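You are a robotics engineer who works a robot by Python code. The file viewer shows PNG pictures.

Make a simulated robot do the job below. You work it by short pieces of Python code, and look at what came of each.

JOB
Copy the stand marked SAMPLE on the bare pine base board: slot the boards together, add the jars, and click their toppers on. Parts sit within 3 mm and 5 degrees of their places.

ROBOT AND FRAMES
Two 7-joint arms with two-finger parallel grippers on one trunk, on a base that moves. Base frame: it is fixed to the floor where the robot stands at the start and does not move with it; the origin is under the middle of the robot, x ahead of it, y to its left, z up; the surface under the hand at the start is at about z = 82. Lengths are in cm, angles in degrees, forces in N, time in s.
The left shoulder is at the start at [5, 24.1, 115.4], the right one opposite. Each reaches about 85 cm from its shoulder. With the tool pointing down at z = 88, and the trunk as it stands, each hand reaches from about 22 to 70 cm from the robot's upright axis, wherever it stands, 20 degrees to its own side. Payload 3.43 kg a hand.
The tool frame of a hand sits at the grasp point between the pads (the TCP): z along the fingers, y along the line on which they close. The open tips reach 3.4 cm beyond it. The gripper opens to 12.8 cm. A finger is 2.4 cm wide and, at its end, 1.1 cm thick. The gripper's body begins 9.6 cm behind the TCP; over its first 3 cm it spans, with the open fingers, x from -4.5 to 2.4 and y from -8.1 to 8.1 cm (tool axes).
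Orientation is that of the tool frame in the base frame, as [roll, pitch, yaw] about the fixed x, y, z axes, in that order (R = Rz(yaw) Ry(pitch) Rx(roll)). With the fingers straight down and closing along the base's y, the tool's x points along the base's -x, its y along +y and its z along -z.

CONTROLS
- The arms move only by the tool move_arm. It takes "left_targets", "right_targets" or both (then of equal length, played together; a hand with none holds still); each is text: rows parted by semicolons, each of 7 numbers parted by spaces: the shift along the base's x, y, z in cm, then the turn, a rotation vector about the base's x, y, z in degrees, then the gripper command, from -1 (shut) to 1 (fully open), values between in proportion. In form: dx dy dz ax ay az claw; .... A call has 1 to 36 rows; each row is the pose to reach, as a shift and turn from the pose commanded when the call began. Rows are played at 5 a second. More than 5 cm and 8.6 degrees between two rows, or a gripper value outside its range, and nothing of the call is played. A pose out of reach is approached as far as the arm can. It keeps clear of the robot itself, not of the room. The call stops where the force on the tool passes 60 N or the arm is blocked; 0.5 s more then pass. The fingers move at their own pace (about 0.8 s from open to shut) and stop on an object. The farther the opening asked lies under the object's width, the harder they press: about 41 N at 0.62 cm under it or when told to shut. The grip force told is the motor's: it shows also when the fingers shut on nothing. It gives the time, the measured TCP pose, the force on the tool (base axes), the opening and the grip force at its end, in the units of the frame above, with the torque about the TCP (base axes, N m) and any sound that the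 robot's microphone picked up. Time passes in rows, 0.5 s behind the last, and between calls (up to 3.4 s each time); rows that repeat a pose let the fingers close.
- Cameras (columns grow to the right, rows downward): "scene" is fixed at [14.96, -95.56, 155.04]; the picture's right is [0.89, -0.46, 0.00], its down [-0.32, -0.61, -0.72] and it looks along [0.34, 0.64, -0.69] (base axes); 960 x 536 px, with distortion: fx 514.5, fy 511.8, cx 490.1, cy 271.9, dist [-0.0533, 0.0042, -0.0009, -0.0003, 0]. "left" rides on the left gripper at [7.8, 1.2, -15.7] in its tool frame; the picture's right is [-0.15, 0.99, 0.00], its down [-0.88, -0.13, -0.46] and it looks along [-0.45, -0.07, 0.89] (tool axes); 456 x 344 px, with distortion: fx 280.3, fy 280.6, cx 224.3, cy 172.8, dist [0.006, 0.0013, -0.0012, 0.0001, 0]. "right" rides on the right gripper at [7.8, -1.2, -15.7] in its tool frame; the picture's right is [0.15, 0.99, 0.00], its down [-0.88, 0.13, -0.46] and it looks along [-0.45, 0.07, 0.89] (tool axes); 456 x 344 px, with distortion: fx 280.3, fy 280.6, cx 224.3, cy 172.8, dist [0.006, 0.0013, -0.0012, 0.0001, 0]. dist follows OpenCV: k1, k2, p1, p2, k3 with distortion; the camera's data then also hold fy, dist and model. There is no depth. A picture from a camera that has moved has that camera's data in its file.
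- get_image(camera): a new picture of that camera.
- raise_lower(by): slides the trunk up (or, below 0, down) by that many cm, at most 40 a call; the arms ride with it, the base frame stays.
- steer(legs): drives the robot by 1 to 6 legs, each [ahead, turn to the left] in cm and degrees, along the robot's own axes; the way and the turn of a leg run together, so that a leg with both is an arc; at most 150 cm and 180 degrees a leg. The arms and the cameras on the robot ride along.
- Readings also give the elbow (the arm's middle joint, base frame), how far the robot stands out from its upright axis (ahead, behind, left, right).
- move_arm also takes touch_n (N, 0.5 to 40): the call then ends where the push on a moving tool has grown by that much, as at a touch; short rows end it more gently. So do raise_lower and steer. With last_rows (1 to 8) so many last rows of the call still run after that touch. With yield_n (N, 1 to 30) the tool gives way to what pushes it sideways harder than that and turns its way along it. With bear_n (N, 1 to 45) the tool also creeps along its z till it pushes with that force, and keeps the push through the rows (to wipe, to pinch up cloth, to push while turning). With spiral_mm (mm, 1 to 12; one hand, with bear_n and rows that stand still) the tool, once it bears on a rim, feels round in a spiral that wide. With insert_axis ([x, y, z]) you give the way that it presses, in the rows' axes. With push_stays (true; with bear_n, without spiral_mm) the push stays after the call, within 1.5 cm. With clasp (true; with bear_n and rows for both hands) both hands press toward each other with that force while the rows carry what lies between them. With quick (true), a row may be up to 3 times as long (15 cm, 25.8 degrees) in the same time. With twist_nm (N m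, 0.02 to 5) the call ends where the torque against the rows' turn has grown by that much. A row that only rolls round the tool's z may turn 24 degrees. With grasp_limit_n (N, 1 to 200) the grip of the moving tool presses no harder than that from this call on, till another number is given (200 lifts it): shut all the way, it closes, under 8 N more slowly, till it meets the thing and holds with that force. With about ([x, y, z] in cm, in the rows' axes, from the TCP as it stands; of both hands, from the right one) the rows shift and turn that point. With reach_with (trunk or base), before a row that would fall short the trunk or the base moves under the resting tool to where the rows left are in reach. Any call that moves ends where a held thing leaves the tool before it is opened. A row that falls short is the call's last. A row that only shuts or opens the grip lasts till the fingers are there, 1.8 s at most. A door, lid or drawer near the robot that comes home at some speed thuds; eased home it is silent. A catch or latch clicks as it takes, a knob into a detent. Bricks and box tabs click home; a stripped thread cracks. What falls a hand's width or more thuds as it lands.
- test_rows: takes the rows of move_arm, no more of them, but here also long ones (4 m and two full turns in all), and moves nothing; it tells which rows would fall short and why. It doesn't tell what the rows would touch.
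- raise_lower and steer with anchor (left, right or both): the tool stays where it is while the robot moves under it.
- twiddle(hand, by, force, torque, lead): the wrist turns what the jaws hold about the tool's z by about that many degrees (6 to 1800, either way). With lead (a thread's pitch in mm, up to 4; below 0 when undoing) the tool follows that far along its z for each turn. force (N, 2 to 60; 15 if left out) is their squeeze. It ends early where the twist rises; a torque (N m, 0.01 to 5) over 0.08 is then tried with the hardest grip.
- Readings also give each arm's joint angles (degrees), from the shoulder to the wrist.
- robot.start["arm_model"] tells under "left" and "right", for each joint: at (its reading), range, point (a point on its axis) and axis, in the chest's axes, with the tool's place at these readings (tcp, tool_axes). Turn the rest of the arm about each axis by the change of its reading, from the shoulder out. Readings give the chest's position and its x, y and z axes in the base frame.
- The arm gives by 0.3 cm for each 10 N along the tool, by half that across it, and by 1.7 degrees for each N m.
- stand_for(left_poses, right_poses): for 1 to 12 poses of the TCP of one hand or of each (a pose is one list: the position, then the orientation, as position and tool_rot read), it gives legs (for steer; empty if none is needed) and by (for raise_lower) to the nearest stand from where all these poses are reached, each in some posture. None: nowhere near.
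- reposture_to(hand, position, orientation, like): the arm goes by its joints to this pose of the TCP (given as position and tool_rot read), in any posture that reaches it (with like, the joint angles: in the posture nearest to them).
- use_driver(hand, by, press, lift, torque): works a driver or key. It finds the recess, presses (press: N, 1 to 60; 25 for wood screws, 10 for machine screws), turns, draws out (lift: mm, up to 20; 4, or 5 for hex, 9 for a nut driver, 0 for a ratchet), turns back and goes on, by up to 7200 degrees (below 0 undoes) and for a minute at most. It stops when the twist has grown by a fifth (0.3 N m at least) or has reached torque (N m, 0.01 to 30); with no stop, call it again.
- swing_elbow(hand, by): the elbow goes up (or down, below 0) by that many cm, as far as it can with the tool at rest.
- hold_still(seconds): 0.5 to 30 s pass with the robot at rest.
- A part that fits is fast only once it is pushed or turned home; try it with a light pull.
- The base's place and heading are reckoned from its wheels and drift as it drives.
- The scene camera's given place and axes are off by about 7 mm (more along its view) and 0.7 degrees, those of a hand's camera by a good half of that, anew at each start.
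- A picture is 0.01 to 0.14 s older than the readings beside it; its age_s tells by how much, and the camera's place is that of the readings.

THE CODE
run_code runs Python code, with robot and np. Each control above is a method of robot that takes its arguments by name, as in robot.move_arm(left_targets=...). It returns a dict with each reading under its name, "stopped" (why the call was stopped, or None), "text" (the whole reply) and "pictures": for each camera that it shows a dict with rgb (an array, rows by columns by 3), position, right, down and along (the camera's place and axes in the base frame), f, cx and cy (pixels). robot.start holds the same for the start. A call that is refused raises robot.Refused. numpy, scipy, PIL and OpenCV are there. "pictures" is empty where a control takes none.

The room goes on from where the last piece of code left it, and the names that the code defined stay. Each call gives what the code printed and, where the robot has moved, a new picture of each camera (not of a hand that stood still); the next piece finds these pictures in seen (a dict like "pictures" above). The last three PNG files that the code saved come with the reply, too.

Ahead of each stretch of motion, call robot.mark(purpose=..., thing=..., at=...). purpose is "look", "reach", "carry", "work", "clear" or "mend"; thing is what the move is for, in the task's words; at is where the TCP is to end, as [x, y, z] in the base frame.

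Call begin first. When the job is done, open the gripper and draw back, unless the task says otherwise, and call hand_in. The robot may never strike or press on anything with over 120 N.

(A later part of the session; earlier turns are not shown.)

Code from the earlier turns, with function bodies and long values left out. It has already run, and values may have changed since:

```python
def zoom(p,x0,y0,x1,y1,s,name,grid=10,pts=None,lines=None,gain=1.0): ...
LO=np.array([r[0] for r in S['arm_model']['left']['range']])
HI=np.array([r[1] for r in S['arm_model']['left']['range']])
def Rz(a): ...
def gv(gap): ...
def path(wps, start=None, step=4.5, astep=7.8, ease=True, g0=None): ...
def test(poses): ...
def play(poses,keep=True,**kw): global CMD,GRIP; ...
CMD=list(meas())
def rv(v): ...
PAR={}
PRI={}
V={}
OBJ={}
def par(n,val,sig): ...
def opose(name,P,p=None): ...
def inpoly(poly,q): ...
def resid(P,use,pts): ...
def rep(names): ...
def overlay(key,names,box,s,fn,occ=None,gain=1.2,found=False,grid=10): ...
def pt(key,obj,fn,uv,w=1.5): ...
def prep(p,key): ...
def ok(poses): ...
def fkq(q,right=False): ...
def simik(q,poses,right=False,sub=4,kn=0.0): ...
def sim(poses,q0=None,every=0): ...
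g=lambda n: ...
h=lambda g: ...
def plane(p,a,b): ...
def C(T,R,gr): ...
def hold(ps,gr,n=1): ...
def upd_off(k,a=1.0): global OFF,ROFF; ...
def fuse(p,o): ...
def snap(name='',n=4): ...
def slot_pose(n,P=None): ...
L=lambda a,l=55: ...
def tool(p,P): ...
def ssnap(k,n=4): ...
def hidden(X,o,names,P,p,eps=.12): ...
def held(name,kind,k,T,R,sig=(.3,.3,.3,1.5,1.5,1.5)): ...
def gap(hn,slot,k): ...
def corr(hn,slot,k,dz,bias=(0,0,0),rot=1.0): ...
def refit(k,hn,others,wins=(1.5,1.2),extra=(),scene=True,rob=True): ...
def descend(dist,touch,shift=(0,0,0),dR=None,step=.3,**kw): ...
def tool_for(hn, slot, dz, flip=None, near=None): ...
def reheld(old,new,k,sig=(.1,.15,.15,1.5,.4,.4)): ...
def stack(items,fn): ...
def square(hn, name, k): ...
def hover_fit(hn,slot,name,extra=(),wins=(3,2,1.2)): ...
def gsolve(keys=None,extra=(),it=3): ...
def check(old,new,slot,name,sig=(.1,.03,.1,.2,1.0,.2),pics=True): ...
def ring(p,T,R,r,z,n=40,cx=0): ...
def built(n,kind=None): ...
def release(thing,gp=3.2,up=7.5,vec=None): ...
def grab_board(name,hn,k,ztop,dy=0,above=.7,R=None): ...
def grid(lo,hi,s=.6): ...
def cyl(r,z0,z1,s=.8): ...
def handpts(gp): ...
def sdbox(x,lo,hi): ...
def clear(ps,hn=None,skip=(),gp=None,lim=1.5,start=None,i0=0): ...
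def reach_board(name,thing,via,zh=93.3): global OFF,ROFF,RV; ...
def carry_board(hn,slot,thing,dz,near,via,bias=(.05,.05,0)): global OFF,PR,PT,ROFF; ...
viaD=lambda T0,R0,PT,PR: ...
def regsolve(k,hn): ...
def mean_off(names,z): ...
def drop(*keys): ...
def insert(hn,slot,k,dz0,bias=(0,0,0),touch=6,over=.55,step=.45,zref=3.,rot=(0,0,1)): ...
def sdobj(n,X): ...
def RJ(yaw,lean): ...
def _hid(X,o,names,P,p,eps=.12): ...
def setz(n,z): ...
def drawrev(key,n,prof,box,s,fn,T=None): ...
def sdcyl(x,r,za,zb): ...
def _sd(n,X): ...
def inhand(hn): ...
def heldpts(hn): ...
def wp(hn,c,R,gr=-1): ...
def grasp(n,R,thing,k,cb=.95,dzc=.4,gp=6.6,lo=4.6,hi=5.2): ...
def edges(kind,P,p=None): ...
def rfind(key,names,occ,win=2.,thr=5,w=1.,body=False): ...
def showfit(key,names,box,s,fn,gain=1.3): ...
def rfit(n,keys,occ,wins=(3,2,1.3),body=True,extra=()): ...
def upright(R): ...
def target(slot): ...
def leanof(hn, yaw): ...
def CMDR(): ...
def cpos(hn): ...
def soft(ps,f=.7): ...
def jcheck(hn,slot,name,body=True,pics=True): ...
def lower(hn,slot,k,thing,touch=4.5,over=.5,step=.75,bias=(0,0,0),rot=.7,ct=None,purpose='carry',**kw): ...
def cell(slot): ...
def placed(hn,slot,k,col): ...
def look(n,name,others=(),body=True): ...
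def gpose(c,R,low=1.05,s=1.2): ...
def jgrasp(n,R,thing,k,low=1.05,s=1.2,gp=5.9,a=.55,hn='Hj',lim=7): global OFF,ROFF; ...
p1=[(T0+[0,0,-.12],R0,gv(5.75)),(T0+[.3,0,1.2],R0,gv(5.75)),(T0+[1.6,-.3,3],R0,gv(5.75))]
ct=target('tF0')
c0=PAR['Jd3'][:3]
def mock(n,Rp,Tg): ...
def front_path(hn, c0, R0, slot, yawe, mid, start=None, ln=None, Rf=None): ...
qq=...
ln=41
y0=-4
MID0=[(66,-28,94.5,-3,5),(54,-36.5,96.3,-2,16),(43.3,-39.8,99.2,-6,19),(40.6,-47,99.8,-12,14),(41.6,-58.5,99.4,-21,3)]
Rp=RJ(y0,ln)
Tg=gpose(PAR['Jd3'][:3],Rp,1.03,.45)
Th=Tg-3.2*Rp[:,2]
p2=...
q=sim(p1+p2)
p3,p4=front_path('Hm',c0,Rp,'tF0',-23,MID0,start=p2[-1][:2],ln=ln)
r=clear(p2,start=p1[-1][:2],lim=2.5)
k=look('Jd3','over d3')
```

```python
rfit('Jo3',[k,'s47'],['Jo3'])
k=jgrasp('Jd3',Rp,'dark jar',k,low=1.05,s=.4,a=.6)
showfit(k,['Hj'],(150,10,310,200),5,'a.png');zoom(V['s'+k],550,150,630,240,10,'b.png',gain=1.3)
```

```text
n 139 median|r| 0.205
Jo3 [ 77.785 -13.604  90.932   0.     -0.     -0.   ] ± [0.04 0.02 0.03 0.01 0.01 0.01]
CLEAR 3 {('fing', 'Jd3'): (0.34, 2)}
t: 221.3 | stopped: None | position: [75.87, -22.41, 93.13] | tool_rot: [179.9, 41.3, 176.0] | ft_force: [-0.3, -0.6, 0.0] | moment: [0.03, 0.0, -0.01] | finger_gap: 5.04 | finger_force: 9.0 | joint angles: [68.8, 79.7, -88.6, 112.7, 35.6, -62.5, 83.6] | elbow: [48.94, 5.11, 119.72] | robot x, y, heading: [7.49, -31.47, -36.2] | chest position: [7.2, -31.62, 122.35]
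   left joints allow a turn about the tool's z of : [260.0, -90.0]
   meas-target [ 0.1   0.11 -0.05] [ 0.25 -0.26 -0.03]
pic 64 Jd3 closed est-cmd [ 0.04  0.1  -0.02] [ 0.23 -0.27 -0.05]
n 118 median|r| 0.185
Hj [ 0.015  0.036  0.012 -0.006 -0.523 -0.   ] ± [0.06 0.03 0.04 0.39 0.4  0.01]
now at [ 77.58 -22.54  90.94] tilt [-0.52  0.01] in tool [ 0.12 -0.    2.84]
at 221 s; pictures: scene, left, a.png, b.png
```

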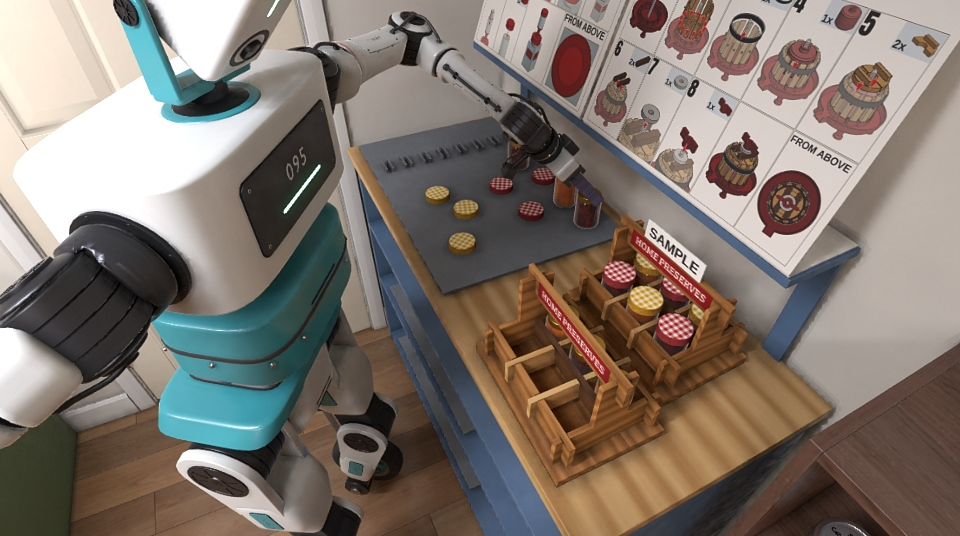

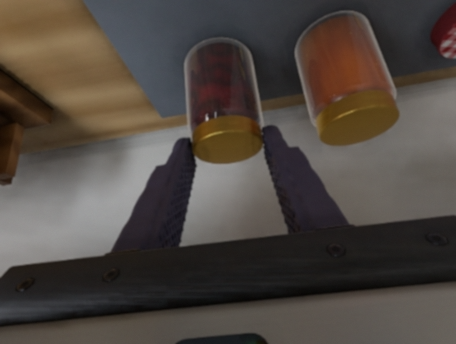

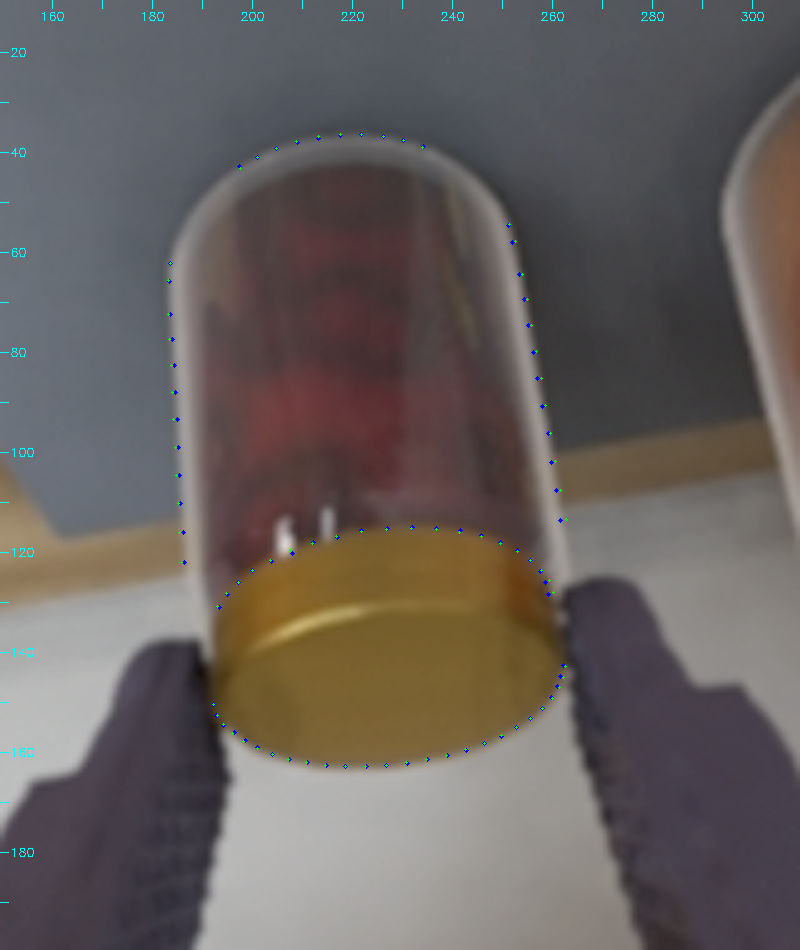

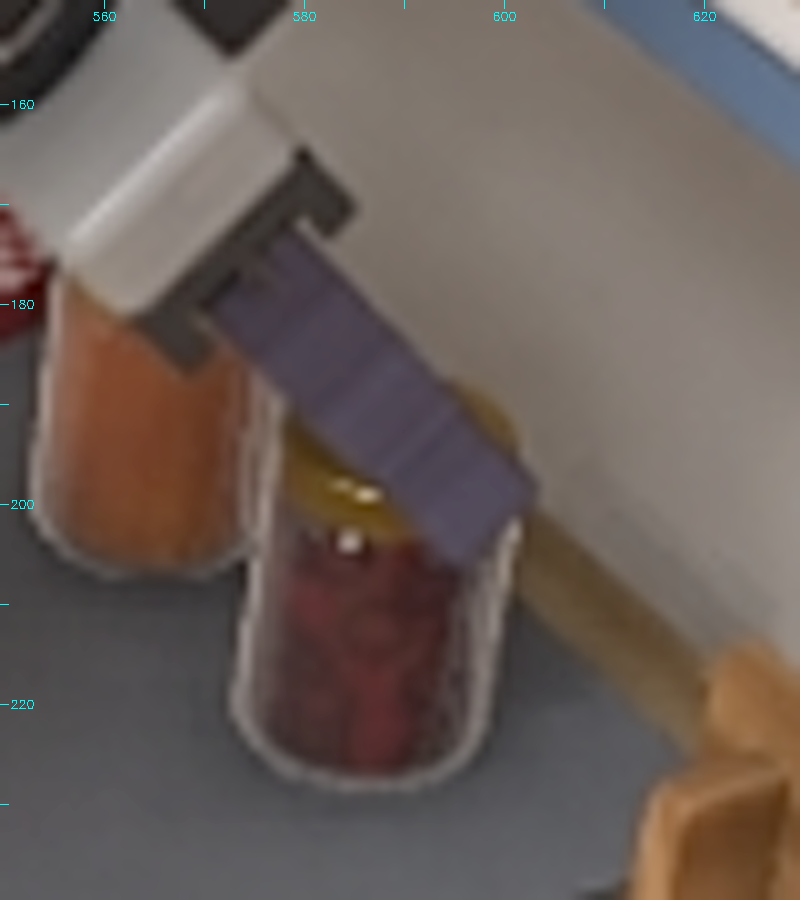

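```python
OFF=np.array([.0,.0,0]);ROFF=np.zeros(3)
PAR['Hj'][3:5]=[0,-.2];PRI['Hj']=(PAR['Hj'].copy(),np.array([.08,.08,.06,.8,2,.01]))
Rl=lambda y,dl:Rz(y)@rv([0,dl,0])@leanof('Hj',0)
print(Rl(10,8)[:,2],RJ(10,33)[:,2])
c0=opose('Hj',PAR,V[k])[0]
MID0=[(66,-29,94,3,2),(53,-36.8,95.5,8,7),(43,-39.6,99,4,9),(40.5,-47,99.8,-6,8),(41.5,-58.5,99.4,-19,2)]
def front_path(hn,c0,R0,slot,yawe,mid,start=None,ln=None,Rf=None,step=4.2):
    Rf=Rf or (lambda y,dl:RJ(y,ln-dl));ct=target(slot);e={'0':.35,'1':.05,'2':-.35}[slot[2]]
    w=[wp(hn,c0+[-1.6,-.3,1.5],R0)]+[wp(hn,m[:3],Rf(m[3],m[4])) for m in mid]+[wp(hn,ct+[-.45,e,7.],Rf(yawe,0))]
    if start is not None: w=[wp(hn,c0,R0)]+w
    return path(w,start=start,step=step),[wp(hn,ct+[0,0,z],Rf(yawe,0)) for z in(6.5,3,0)]
p3,p4=front_path('Hj',c0,CMD[1],'tF0',-23,MID0,Rf=Rl,step=3.6)
sim(p3+p4,every=2);r=clear(p3,'Hj',i0=1,lim=2.5);clear(p4,'Hj',start=p4[0][:2],lim=.8);print(ok(p3+p4))
```

```text
[ 0.538  0.095 -0.838] [ 0.536  0.095 -0.839]
   [ 75. -23.  94.] [ 70.  81. -88. 116.  37. -65.  84.] 0.0 [ 49.   6. 120.]
   [ 69. -26.  96.] [ 71.  76. -87. 126.  36. -81.  94.] 0.0 [ 50.   4. 119.]
   [ 63. -30.  96.] [ 72.  66. -86. 132.  38. -96. 106.] 0.0 [ 53.  -1. 118.]
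   [ 57. -34.  97.] [  73.   53.  -86.  134.   44. -108.  117.] 0.0 [ 55.  -8. 117.]
   [ 51. -37.  98.] [  80.   40.  -91.  134.   55. -115.  133.] 0.0 [ 56. -15. 118.]
   [ 45. -38. 100.] [  90.   28.  -96.  138.   70. -115.  149.] 0.0 [ 56. -22. 122.]
   [ 40. -42. 102.] [  97.   15.  -96.  135.   78. -112.  153.] 0.0 [ 54. -28. 126.]
   [ 39. -49. 102.] [ 102.    6. -100.  125.   75. -104.  144.] 0.0 [ 51. -32. 129.]
   [ 40. -56. 102.] [ 105.   -0. -104.  114.   70.  -97.  133.] 0.0 [ 49. -35. 130.]
   [ 42. -63. 101.] [ 104.   -4. -107.  101.   65.  -90.  122.] 0.0 [ 47. -36. 129.]
   [ 43. -64. 100.] [ 102.   -5. -108.   97.   63.  -88.  119.] 0.0 [ 47. -37. 128.]
   [ 43. -64.  94.] [  95.   -7. -114.   94.   56.  -84.  123.] 0.0 [ 47. -38. 124.]
SIM n 23 err 0.0 margins [65. 16. 33.  6. 86.  0. 17.] end [  95.   -7. -114.   94.   56.  -84.  123.] elbow xmax 56.0 zmin 116.0 maxstep 10.0
CLEAR 20 {('held', 'table'): (1.58, 1), ('held', 'rF'): (0.73, 19), ('held', 'eN'): (1.54, 13), ('held', 'dN'): (1.38, 16), ('held', 'dF'): (0.7, 19), ('held', 's'): (0.76, 19), ('fing', 'eF'): (1.08, 19), ('fing', 's'): (1.07, 19), ('held', 'eF'): (0.81, 19), ('held', 'k'): (1.09, 19), ('held', 'PtB0'): (1.94, 19)}
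CLEAR 3 {('fing', 'eF'): (0.45, 0), ('fing', 's'): (0.59, 1), ('held', 'eF'): (0.27, 2), ('held', 'rF'): (0.32, 1), ('held', 'dF'): (0.25, 1), ('held', 'k'): (0.35, 2), ('held', 's'): (0.3, 0), ('fing', 'dF'): (0.71, 2), ('held', 'base'): (-0.18, 2)}
TEST 23 every row is in reach
True
at 221 s; pictures: scene
```

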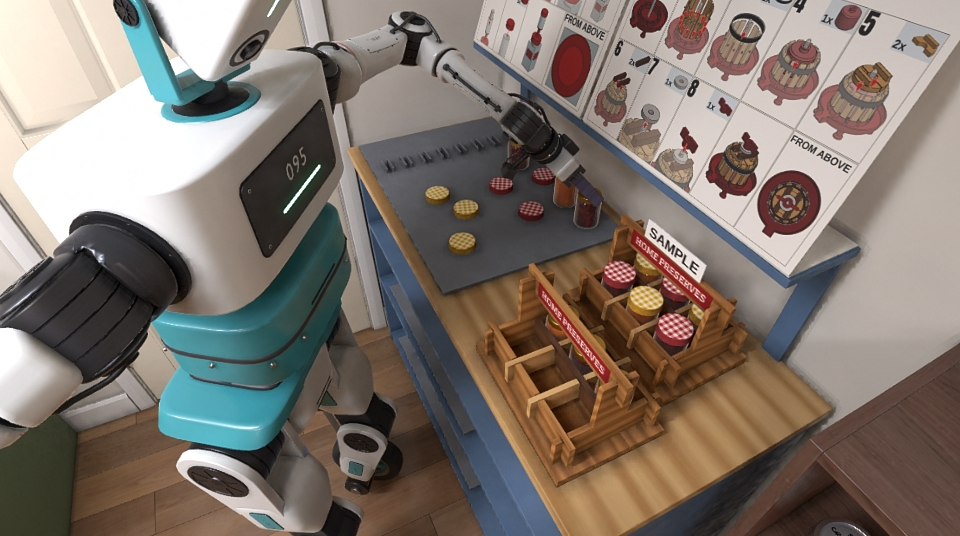

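```python
def front_path(hn,c0,R0,slot,yawe,mid,start=None,ln=None,Rf=None,step=4.2,out=1.1):
    Rf=Rf or (lambda y,dl:RJ(y,ln-dl));ct=target(slot);e={'0':.5,'1':.05,'2':-.5}[slot[2]]
    w=[wp(hn,c0+[-1.6,-.3,1.5],R0)]+[wp(hn,m[:3],Rf(m[3],m[4])) for m in mid]+[wp(hn,ct+[-out,e,7.1],Rf(yawe,0))]
    if start is not None: w=[wp(hn,c0,R0)]+w
    return path(w,start=start,step=step),[wp(hn,ct+[0,0,z],Rf(yawe,0)) for z in(6.5,3,0)]
p3,p4=front_path('Hj',c0,CMD[1],'tF0',-23,MID0,Rf=Rl,step=3.6)
p3=[(CMD[0]+[-.1,0,.5],CMD[1],-1)]+p3
robot.mark(purpose='carry',thing='dark jar',at=p3[-1][0].tolist());o=play(soft(p3),grasp_limit_n=40)
k=jcheck('Hj','tF0','d3 beside tF0')
```

```text
t: 226.2 | stopped: None | position: [42.43, -63.76, 101.08] | tool_rot: [179.9, 41.1, 156.7] | ft_force: [0.4, -0.4, -2.6] | moment: [0.07, 0.05, 0.02] | finger_gap: 5.01 | finger_force: 39.8 | joint angles: [105.3, -5.4, -109.0, 98.8, 65.4, -87.1, 120.5] | elbow: [46.44, -36.75, 129.55] | robot x, y, heading: [7.49, -31.47, -36.2] | chest position: [7.18, -31.75, 122.19]
   left joints allow a turn about the tool's z of : [230.0, -70.0]
   meas-target [0.18 0.06 0.01] [ 0.04 -0.01 -0.23]
pic 65 d3 beside tF0 est-cmd [0.19 0.03 0.03] [ 0.11 -0.07 -0.21]
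n 1401 median|r| 0.215
p65 [ 0.019 -0.01  -0.042  0.077 -0.031 -0.016] ± [0.02 0.01 0.01 0.05 0.05 0.04]
Hj [-0.056  0.049  0.051 -0.316 -0.646  0.   ] ± [0.04 0.03 0.03 0.34 0.35 0.01]
top-target [-0.95  0.56  7.13] bottom-target [-0.89  0.52] tilt [-0.42  0.26] in tool [0.15 0.   2.76]
at 226 s; pictures: scene, left, a.png, b.png
```

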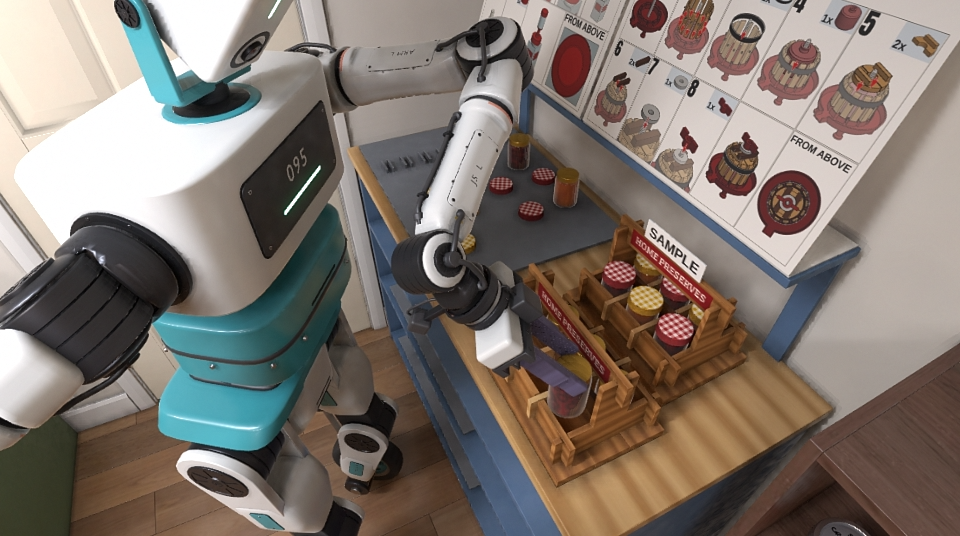

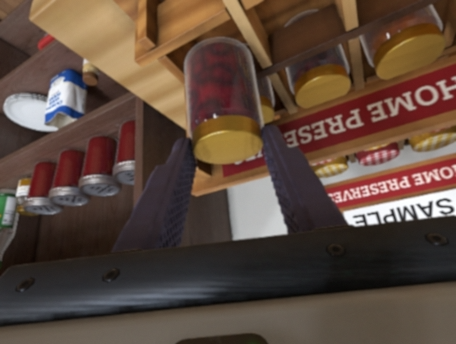

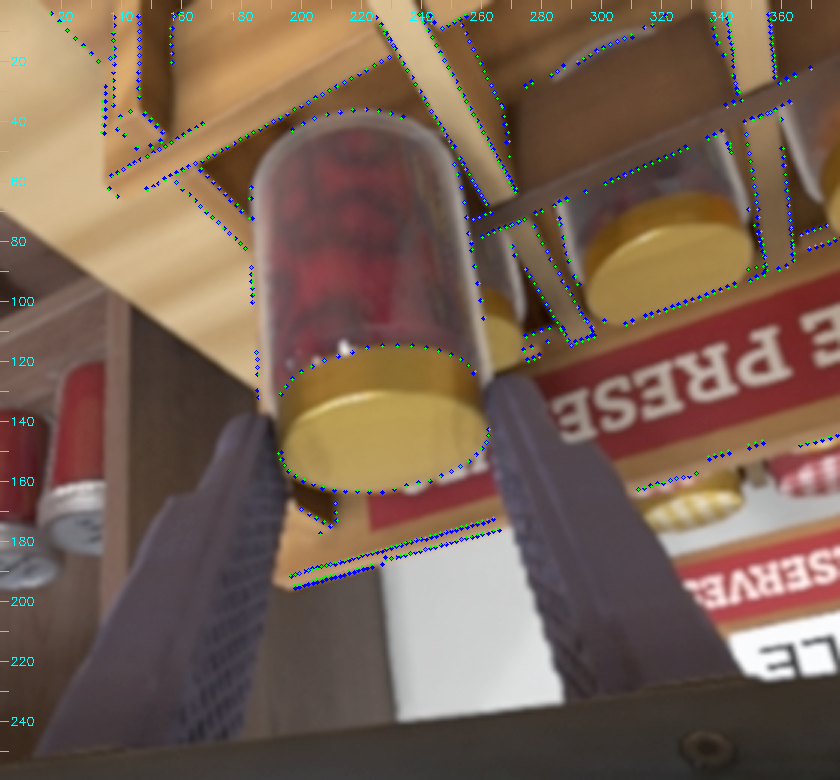

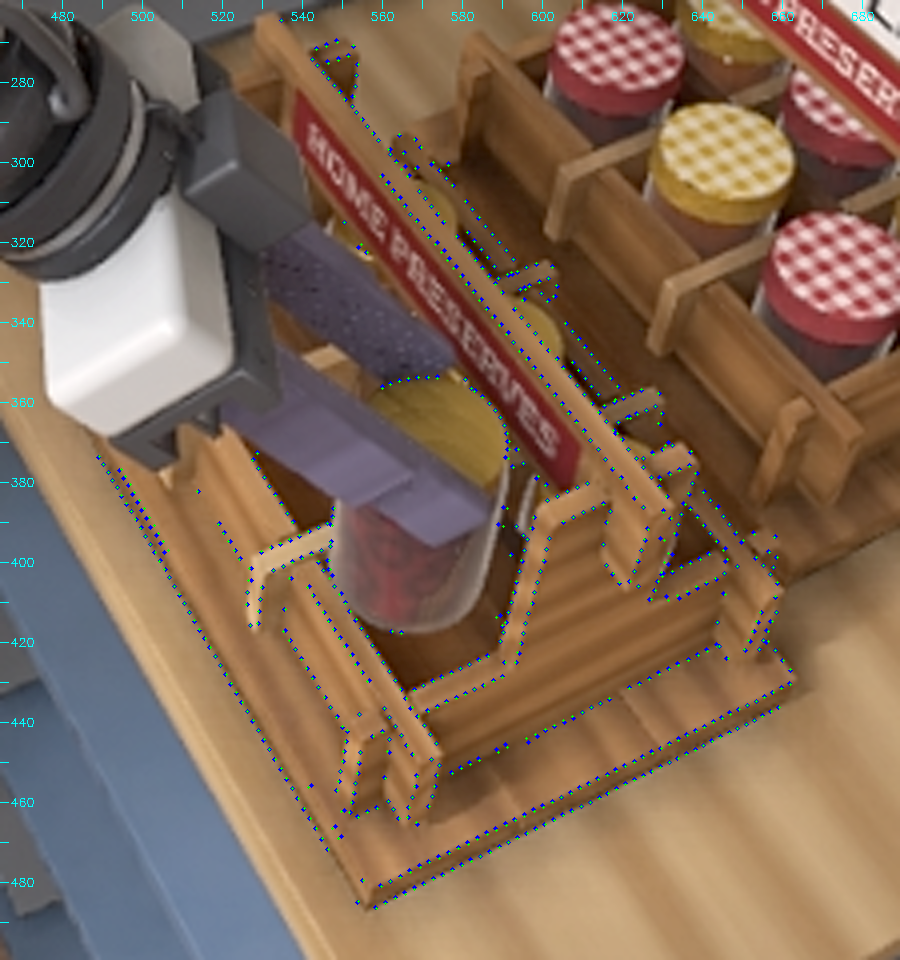

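```python
PRI['Hj']=(np.array([-.02,.04,.03,-.15,-.5,0]),np.array([.05,.04,.04,.4,.4,.01]))
o=lower('Hj','tF0',k,'dark jar',rot=.6,bias=(0,0,0),touch=4)
k=jcheck('Hj','tF0','d3 in tF0',pics=False)
```

```text
t: 230.6 | stopped: stopped in row 13 (left hand): the force on the tool changed by as much as was asked; the commanded pose now lies on the row's line, as far along as the tool got | position: [43.17, -64.32, 93.92] | tool_rot: [179.8, 41.3, 156.8] | ft_force: [-0.2, 0.9, -0.3] | moment: [0.01, -0.03, 0.01] | finger_gap: 5.01 | finger_force: 39.5 | joint angles: [97.3, -8.0, -116.0, 93.9, 58.0, -82.8, 123.5] | elbow: [46.53, -38.03, 125.17] | robot x, y, heading: [7.49, -31.47, -36.2] | chest position: [7.16, -31.73, 122.19]
   left joints allow a turn about the tool's z of : [120.0, -110.0]
   stopped in row 13 (left hand) : the force on the tool changed by as much as was asked; the commanded pose now lies on the row's line, as far along as the tool got
   meas-target [-0.03  0.06  0.28] [-0.12 -0.48 -0.07]
   sank 7.16 of 7.13
pic 66 d3 in tF0 est-cmd [ 0.01 -0.04 -0.02] [ 0.01 -0.01 -0.03]
n 1594 median|r| 0.213
p66 [ 0.025 -0.038  0.117 -0.006 -0.026  0.011] ± [0.01 0.01 0.01 0.04 0.05 0.04]
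Hj [-0.014  0.048  0.03  -0.213 -0.69   0.   ] ± [0.03 0.02 0.02 0.36 0.35 0.01]
top-target [-0.16 -0.06  0.08] bottom-target [-0.07 -0.11] tilt [-0.65  0.33] in tool [0.13 0.01 2.81]
at 231 s; pictures: scene, left
```

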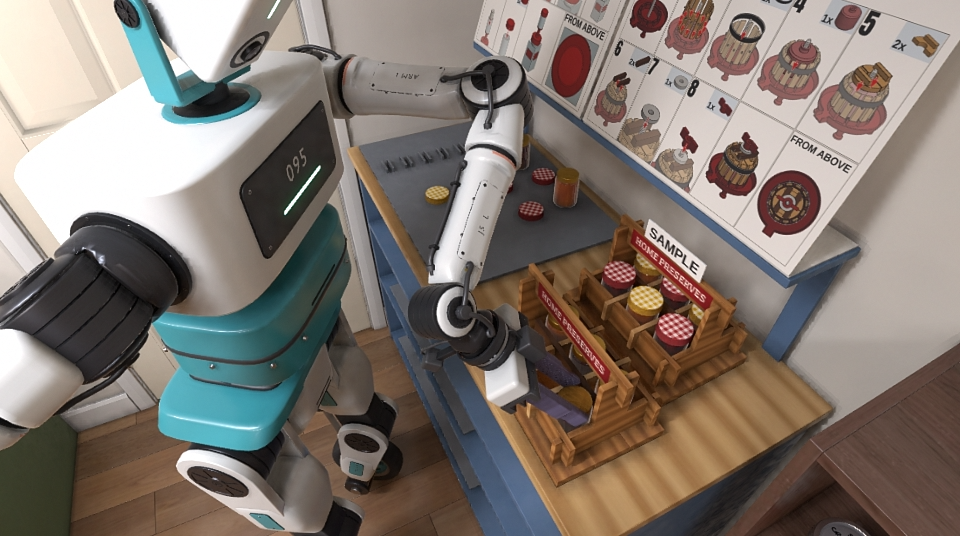

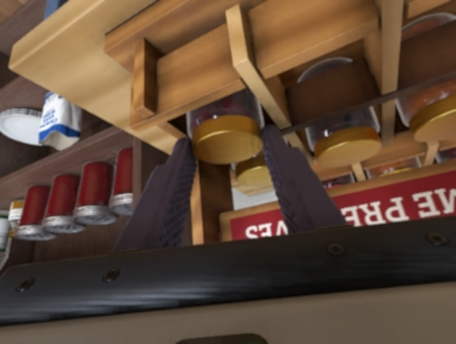

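```python
placed('Hj','tF0',k,'d');PAR['PtF0'][:2]+=[.09,-.05]
OFF=np.zeros(3);ROFF=np.zeros(3)
T0,R0=CMD;zt=R0[:,2]
p1=[(T0,R0,gv(5.75)),(T0-1.3*zt+[0,0,.3],R0,gv(5.75)),(T0-3.2*zt+[0,0,.8],R0,gv(5.75))]
ln=41;Rp=RJ(2,ln);Tg=gpose(PAR['Jo3'][:3],Rp,1.05,.4);Th=Tg-3.2*Rp[:,2]
p2=path([((41.5,-53,99),RJ(-14,24),gv(5.75)),((44,-41.5,99.5),RJ(-8,12),gv(6.4)),((55,-32.5,99),RJ(-4,17),gv(6.4)),((67,-18,97.5),RJ(1,35),gv(6.4)),C(Th,Rp,gv(6.4))],start=p1[-1][:2],g0=gv(5.75))
clear(p1,lim=1);q=sim(p1+p2,every=2);r=clear(p2,start=p1[-1][:2],lim=2.5)
mock('Jo3',Rp,Tg);c0=PAR['Jo3'][:3]
MID1=[(68,-22,94,4,1),(61,-31,94.5,6,4),(53,-36.8,95.5,8,7),(43,-39.6,99,4,9),(40.5,-47,99.8,-2,8),(41.5,-54,99.5,-5,3)]
p3,p4=front_path('Hm',c0,Rp,'tF1',-6,MID1,start=p2[-1][:2],ln=ln)
sim(p3+p4,q0=q);clear(p3[:-2],'Hm',start=p2[-1][:2],i0=3,skip=['Jo3'],lim=2.5);clear(p4,'Hm',start=p4[0][:2],lim=.8)
assert all(v[0]>1.5 for v in r.values()) and ok(p1+p2+p3[::2]+p4)
robot.mark(purpose='clear',thing='dark jar',at=p1[-1][0].tolist());play(p1)
robot.mark(purpose='reach',thing='orange jar',at=Th.tolist());play(soft(p2))
k=look('Jo3','over o3')
```

```text
CLEAR 3 {('fing', 'eF'): (0.66, 0), ('fing', 'dF'): (0.67, 0), ('fing', 'PtF0'): (0.27, 0)}
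   [ 43. -64.  94.] [  97.   -8. -116.   94.   58.  -83.  124.] 0.0 [ 46. -38. 125.]
   [ 41. -63.  97.] [  99.   -8. -111.   98.   60.  -88.  124.] 0.0 [ 46. -38. 127.]
   [ 41. -58.  98.] [ 100.    3. -106.  109.   69.  -90.  126.] 0.0 [ 50. -33. 127.]
   [ 42. -49.  99.] [ 101.   19. -102.  121.   78.  -90.  127.] 0.0 [ 54. -26. 128.]
   [ 44. -41.  99.] [ 101.   38. -101.  132.   84.  -88.  122.] 0.0 [ 56. -16. 127.]
   [ 51. -36.  99.] [ 103.   54. -104.  134.   78.  -87.  111.] 0.0 [ 55.  -7. 126.]
   [ 57. -30.  99.] [ 103.   69. -108.  134.   69.  -86.   99.] 0.0 [ 52.   0. 125.]
   [ 62. -23.  98.] [ 103.   85. -111.  135.   56.  -82.   90.] 0.0 [ 48.   7. 123.]
   [ 69. -17.  97.] [ 100.   95. -113.  129.   44.  -72.   82.] 0.0 [ 43.  10. 121.]
   [ 74. -14.  96.] [  99.   95. -116.  120.   39.  -62.   80.] 0.0 [ 43.  10. 121.]
SIM n 19 err 0.0 margins [67. 15. 31.  9. 80. 25. 45.] end [  99.   95. -116.  120.   39.  -62.   80.] elbow xmax 56.0 zmin 121.0 maxstep 10.0
CLEAR 16 {('fing', 'PtF0'): (2.45, 0), ('fing', 'eN'): (0.98, 5), ('fing', 's'): (1.68, 6), ('fing', 'Jo3'): (2.04, 15), ('body', 'shelf'): (2.1, 15)}
SIM n 21 err 0.0 margins [63. 16. 29.  6. 83.  7. 16.] end [ 100.   -7. -117.  100.   67.  -91.  141.] elbow xmax 57.0 zmin 121.0 maxstep 9.0
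CLEAR 16 {('held', 'Tr3'): (1.01, 3), ('held', 'rF'): (1.29, 13), ('held', 'eN'): (1.54, 14), ('held', 'dN'): (1.4, 15)}
CLEAR 3 {('held', 'rF'): (0.32, 2), ('held', 'dF'): (0.32, 2), ('held', 'dN'): (0.3, 2), ('held', 'k'): (0.35, 1), ('held', 's'): (0.3, 0), ('fing', 'dF'): (0.78, 2), ('fing', 'dN'): (0.79, 2), ('held', 'base'): (-0.18, 2)}
Traceback (most recent call last):
  File "code121", line 13, in <module>
    assert all(v[0]>1.5 for v in r.values()) and ok(p1+p2+p3[::2]+p4)
           ^^^^^^^^^^^^^^^^^^^^^^^^^^^^^^^^^^^^^^^^^^^^^^^^^^^^^^^^^^
AssertionError
at 231 s; pictures: none, as the robot has not moved
```

```python
p2=path([((40.3,-53,99),RJ(-14,22),gv(5.75)),((42.5,-41,99.5),RJ(-8,8),gv(5.75)),((55,-32,99),RJ(-4,16),gv(6.4)),((67,-18,97.5),RJ(1,35),gv(6.4)),C(Th,Rp,gv(6.4))],start=p1[-1][:2],g0=gv(5.75))
q=sim(p1+p2);r=clear(p2,start=p1[-1][:2],lim=2.5)
assert all(v[0]>1.5 for v in r.values()) and ok(p1+p2)
robot.mark(purpose='clear',thing='dark jar',at=p1[-1][0].tolist());play(p1)
robot.mark(purpose='reach',thing='orange jar',at=Th.tolist());play(soft(p2))
k=look('Jo3','over o3')
```

```text
SIM n 19 err 0.0 margins [69. 15. 31.  9. 77. 25. 45.] end [  96.   95. -114.  120.   39.  -62.   80.] elbow xmax 56.0 zmin 121.0 maxstep 11.0
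CLEAR 16 {('fing', 'Jo3'): (2.04, 15), ('body', 'shelf'): (2.1, 15)}
TEST 19 every row is in reach
t: 232.1 | stopped: None | position: [41.24, -63.53, 97.35] | tool_rot: [179.8, 40.8, 156.5] | ft_force: [-0.5, -0.2, 0.3] | moment: [-0.02, -0.01, -0.02] | finger_gap: 5.7 | finger_force: 0.0 | joint angles: [100.4, -7.4, -111.5, 98.5, 61.3, -87.1, 124.0] | elbow: [46.25, -37.63, 126.93] | robot x, y, heading: [7.49, -31.47, -36.2] | chest position: [7.17, -31.75, 122.2]
   left joints allow a turn about the tool's z of : [150.0, -80.0]
   meas-target [ 0.02 -0.03  0.23] [ 0.2   0.46 -0.3 ]
t: 236.0 | stopped: None | position: [74.09, -13.67, 95.62] | tool_rot: [179.8, 40.5, -178.1] | ft_force: [-0.4, 0.0, 0.2] | moment: [0.01, 0.06, 0.02] | finger_gap: 6.4 | finger_force: 0.0 | joint angles: [93.6, 94.6, -110.4, 118.8, 40.2, -62.0, 79.1] | elbow: [43.66, 10.53, 121.51] | robot x, y, heading: [7.49, -31.47, -36.2] | chest position: [7.16, -31.75, 122.16]
   left joints allow a turn about the tool's z of : [250.0, -90.0]
   meas-target [ 0.13  0.07 -0.03] [0.13 0.5  0.03]
pic 67 over o3 est-cmd [ 0.21  0.07 -0.02] [0.14 0.47 0.07]
n 113 median|r| 0.161
Jo3 [ 77.719 -13.608  90.922  -0.     -0.      0.   ] ± [0.04 0.02 0.03 0.01 0.01 0.01]
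in tool [ 0.36 -0.09  5.89]
at 236 s; pictures: scene, left, a.png
```

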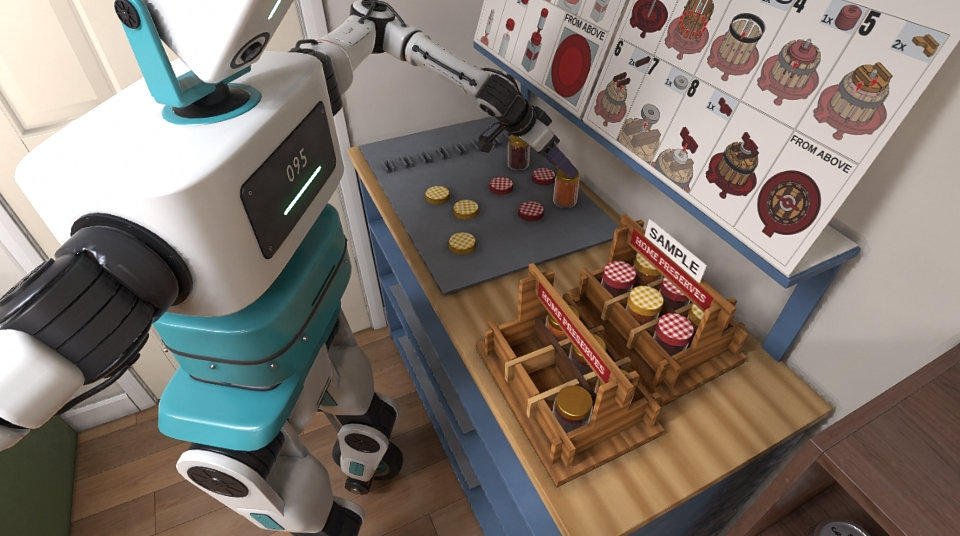

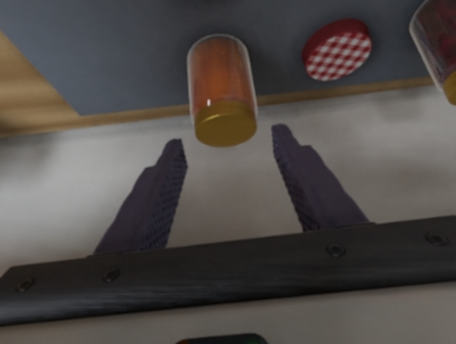

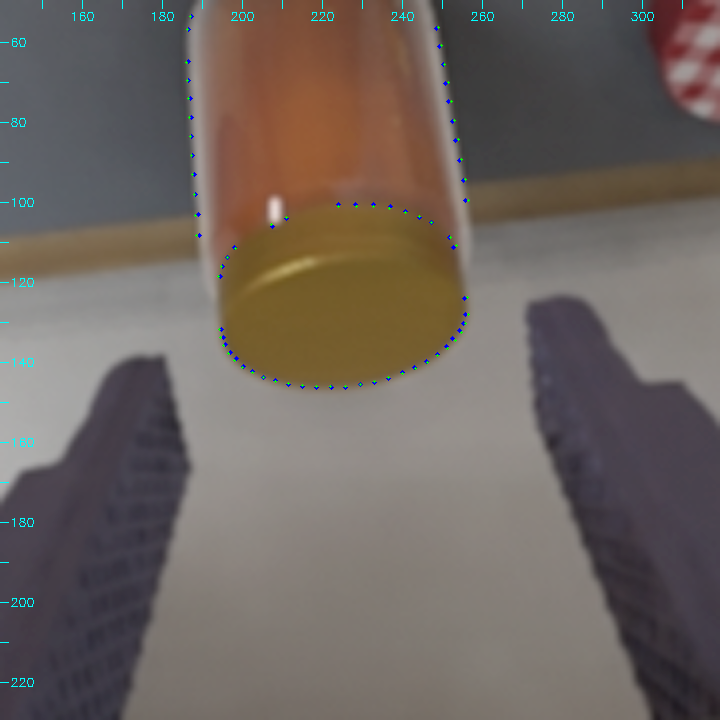

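```python
k67=k
k=jgrasp('Jo3',Rp,'orange jar',k,low=1.05,s=.4,a=.6)
showfit(k,['Hj'],(150,10,310,200),4,'a.png')
```

```text
CLEAR 3 {('fing', 'Jo3'): (0.37, 2)}
t: 238.0 | stopped: None | position: [75.92, -13.75, 93.15] | tool_rot: [-179.9, 40.8, -177.9] | ft_force: [0.7, 0.9, 0.3] | moment: [-0.02, -0.02, 0.05] | finger_gap: 5.08 | finger_force: 5.1 | joint angles: [90.9, 91.1, -112.4, 113.5, 37.5, -57.1, 82.3] | elbow: [44.5, 9.1, 121.08] | robot x, y, heading: [7.49, -31.47, -36.2] | chest position: [7.17, -31.76, 122.16]
   left joints allow a turn about the tool's z of : [250.0, -90.0]
   meas-target [ 0.05 -0.04 -0.09] [0.   0.48 0.08]
pic 68 Jo3 closed est-cmd [ 0.11 -0.04 -0.09] [0.05 0.39 0.1 ]
n 112 median|r| 0.18
Hj [ 0.    -0.069 -0.009  0.15  -0.176  0.   ] ± [0.07 0.03 0.04 0.44 0.54 0.01]
now at [ 77.72 -13.68  90.91] tilt [-0.18 -0.15] in tool [0.14 0.02 2.83]
at 238 s; pictures: scene, left, a.png
```

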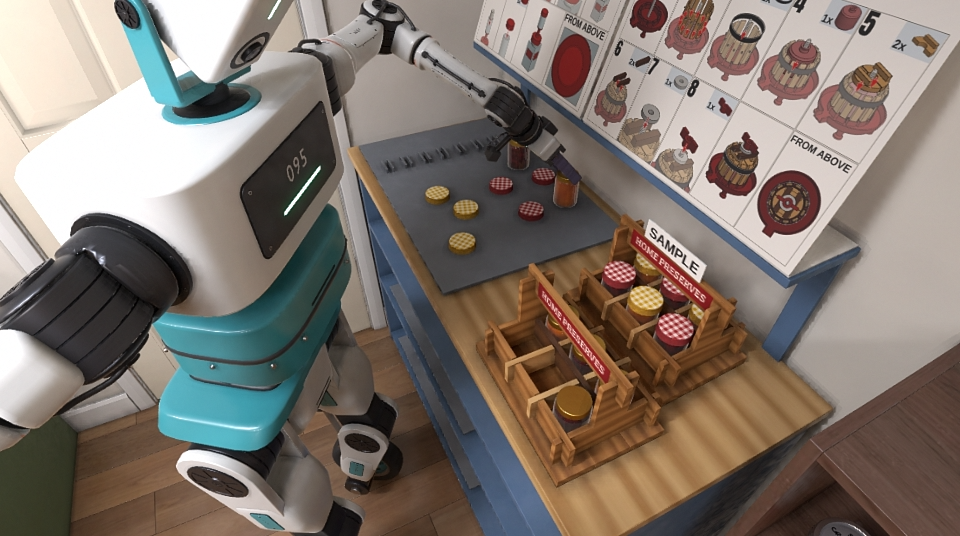

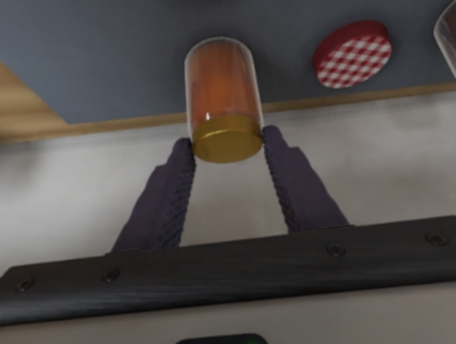

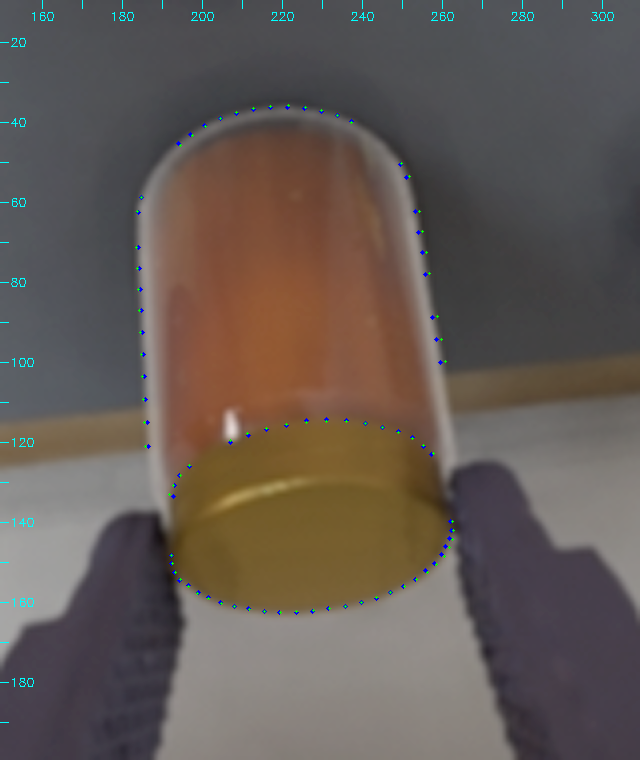

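```python
OFF=np.zeros(3);ROFF=np.zeros(3)
PRI['Hj']=(PAR['Hj'].copy(),np.array([.06,.06,.05,.6,1.,.01]))
c0=opose('Hj',PAR,V[k])[0]
MID1=[(70,-20.5,94.8,4,1),(61,-31,95.2,6,4),(53,-36.8,96,8,7),(43,-39.6,99,4,9),(40.5,-47,99.8,-2,8),(41.3,-54,99.5,-5,3)]
p3,p4=front_path('Hj',c0,CMD[1],'tF1',-6,MID1,Rf=Rl,step=3.6)
p3=[(CMD[0]+[-.1,0,.5],CMD[1],-1)]+p3
sim(p3+p4);r=clear(p3,'Hj',i0=2,lim=2.);clear(p4,'Hj',start=p4[0][:2],lim=.8)
assert all(v[0]>.6 for v in r.values()) and ok(p3+p4)
robot.mark(purpose='carry',thing='orange jar',at=p3[-1][0].tolist());o=play(soft(p3),grasp_limit_n=40)
k=jcheck('Hj','tF1','o3 beside tF1')
```

```text
SIM n 24 err 0.0 margins [63. 16. 30.  6. 83.  6. 16.] end [ 100.   -7. -117.  100.   67.  -91.  141.] elbow xmax 57.0 zmin 122.0 maxstep 7.0
CLEAR 21 {('held', 'Tr3'): (1.15, 2), ('held', 'table'): (1.73, 2), ('held', 'rF'): (0.83, 20), ('held', 'eN'): (1.55, 16), ('held', 'dN'): (0.85, 20), ('held', 'dF'): (0.88, 20), ('held', 's'): (1.4, 20), ('held', 'k'): (1.68, 20), ('held', 'PtF0'): (1.76, 20)}
CLEAR 3 {('held', 'rF'): (0.32, 2), ('held', 'dF'): (0.32, 2), ('held', 'dN'): (0.3, 2), ('held', 'k'): (0.35, 1), ('held', 's'): (0.3, 0), ('fing', 'dF'): (0.72, 2), ('fing', 'dN'): (0.71, 2), ('held', 'base'): (-0.18, 2)}
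TEST 24 every row is in reach
t: 242.9 | stopped: None | position: [42.49, -57.77, 101.12] | tool_rot: [-179.8, 40.0, 174.2] | ft_force: [0.2, 0.8, -3.1] | moment: [0.01, 0.07, 0.01] | finger_gap: 5.01 | finger_force: 37.9 | joint angles: [106.6, -4.6, -108.9, 102.8, 74.2, -95.9, 136.8] | elbow: [46.72, -36.07, 130.49] | robot x, y, heading: [7.49, -31.47, -36.2] | chest position: [7.2, -31.7, 122.17]
   left joints allow a turn about the tool's z of : [310.0, -40.0]
   meas-target [ 0.15 -0.21  0.03] [0.09 0.71 0.07]
pic 69 o3 beside tF1 est-cmd [ 0.16 -0.18  0.01] [0.18 0.66 0.16]
n 1791 median|r| 0.215
p69 [ 0.075 -0.056 -0.064 -0.036  0.005  0.011] ± [0.01 0.01 0.01 0.04 0.05 0.04]
Hj [-0.    -0.072  0.     0.117 -0.079  0.   ] ± [0.04 0.03 0.03 0.35 0.42 0.01]
top-target [-0.89 -0.18  7.04] bottom-target [-1.   -0.16] tilt [ 0.77 -0.13] in tool [0.14 0.01 2.82]
at 243 s; pictures: scene, left, a.png, b.png
```

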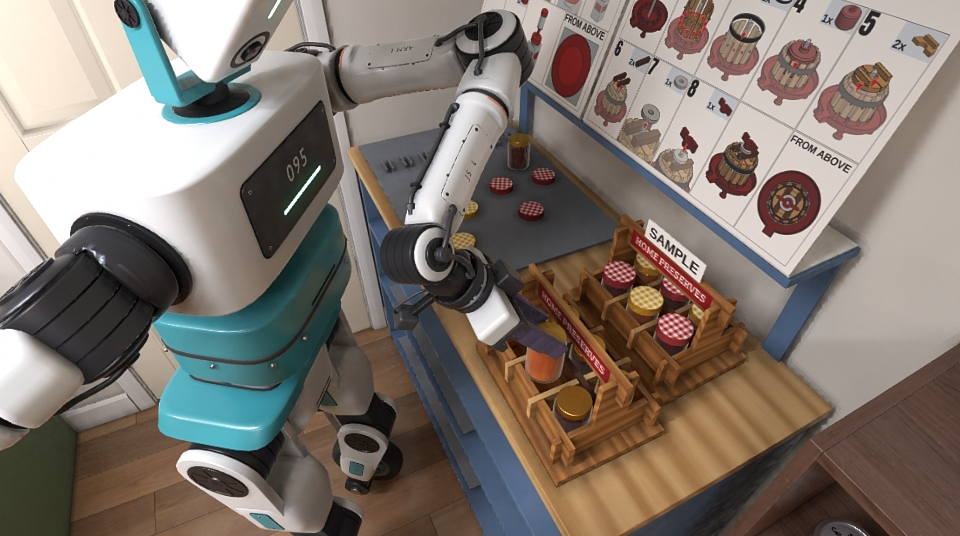

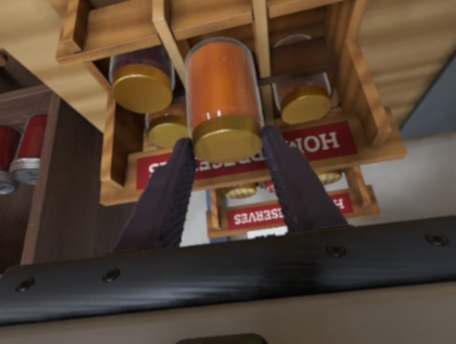

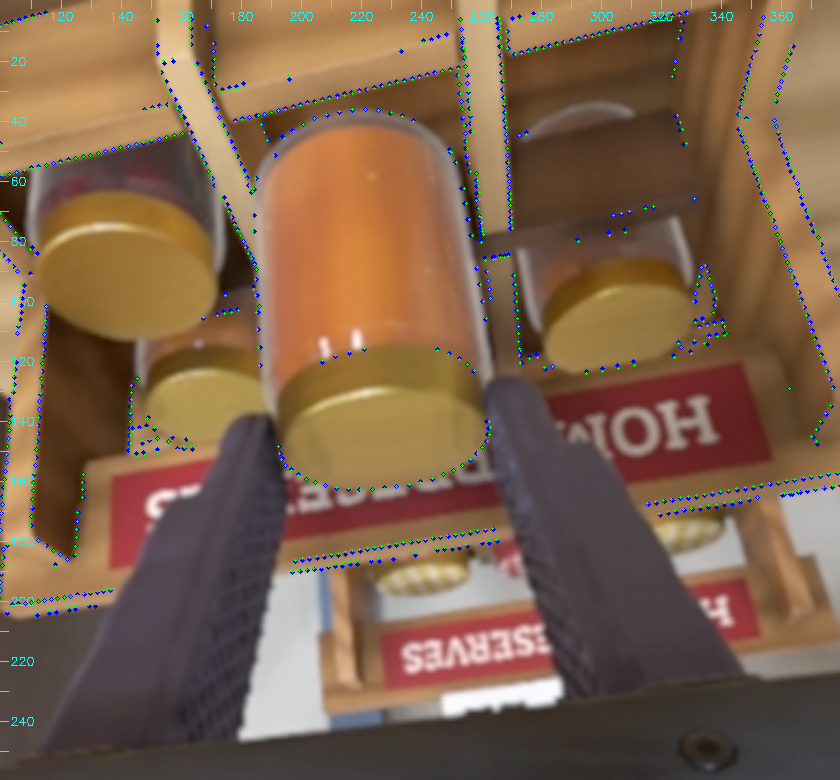

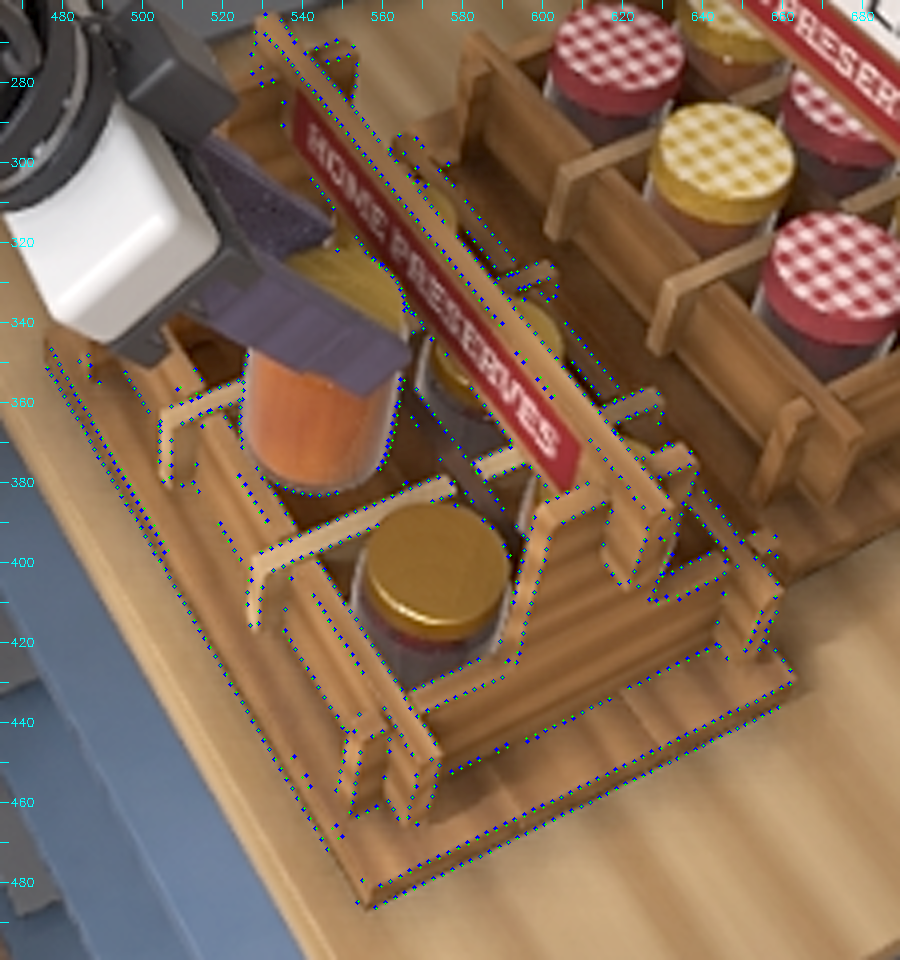

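```python
PRI['Hj']=(PAR['Hj'].copy(),np.array([.05,.04,.04,.4,.4,.01]))
o=lower('Hj','tF1',k,'orange jar',rot=.1,bias=(.08,-.05,0),touch=4)
k=jcheck('Hj','tF1','o3 in tF1',pics=False)
```

```text
t: 247.3 | stopped: stopped in row 13 (left hand): the force on the tool changed by as much as was asked; the commanded pose now lies on the row's line, as far along as the tool got | position: [43.42, -57.45, 94.05] | tool_rot: [-179.8, 40.3, 174.2] | ft_force: [-1.0, 0.6, -0.7] | moment: [0.02, 0.05, -0.01] | finger_gap: 5.01 | finger_force: 38.5 | joint angles: [99.2, -6.0, -116.5, 100.7, 66.6, -91.6, 140.5] | elbow: [46.89, -36.61, 126.42] | robot x, y, heading: [7.49, -31.47, -36.2] | chest position: [7.19, -31.7, 122.14]
   left joints allow a turn about the tool's z of : [220.0, -50.0]
   stopped in row 13 (left hand) : the force on the tool changed by as much as was asked; the commanded pose now lies on the row's line, as far along as the tool got
   meas-target [ 0.06 -0.01  0.3 ] [0.07 0.49 0.07]
   sank 7.07 of 7.04
pic 70 o3 in tF1 est-cmd [ 0.03 -0.01 -0.03] [ 0.04 -0.01  0.03]
n 1863 median|r| 0.22
p70 [-0.    -0.036  0.07  -0.017  0.015  0.031] ± [0.01 0.01 0.01 0.04 0.05 0.03]
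Hj [-0.006 -0.068  0.     0.167 -0.136  0.   ] ± [0.04 0.02 0.03 0.37 0.36 0.01]
top-target [-0.02  0.12  0.1 ] bottom-target [-0.08  0.14] tilt [ 0.46 -0.1 ] in tool [0.14 0.02 2.82]
at 247 s; pictures: scene, left
```

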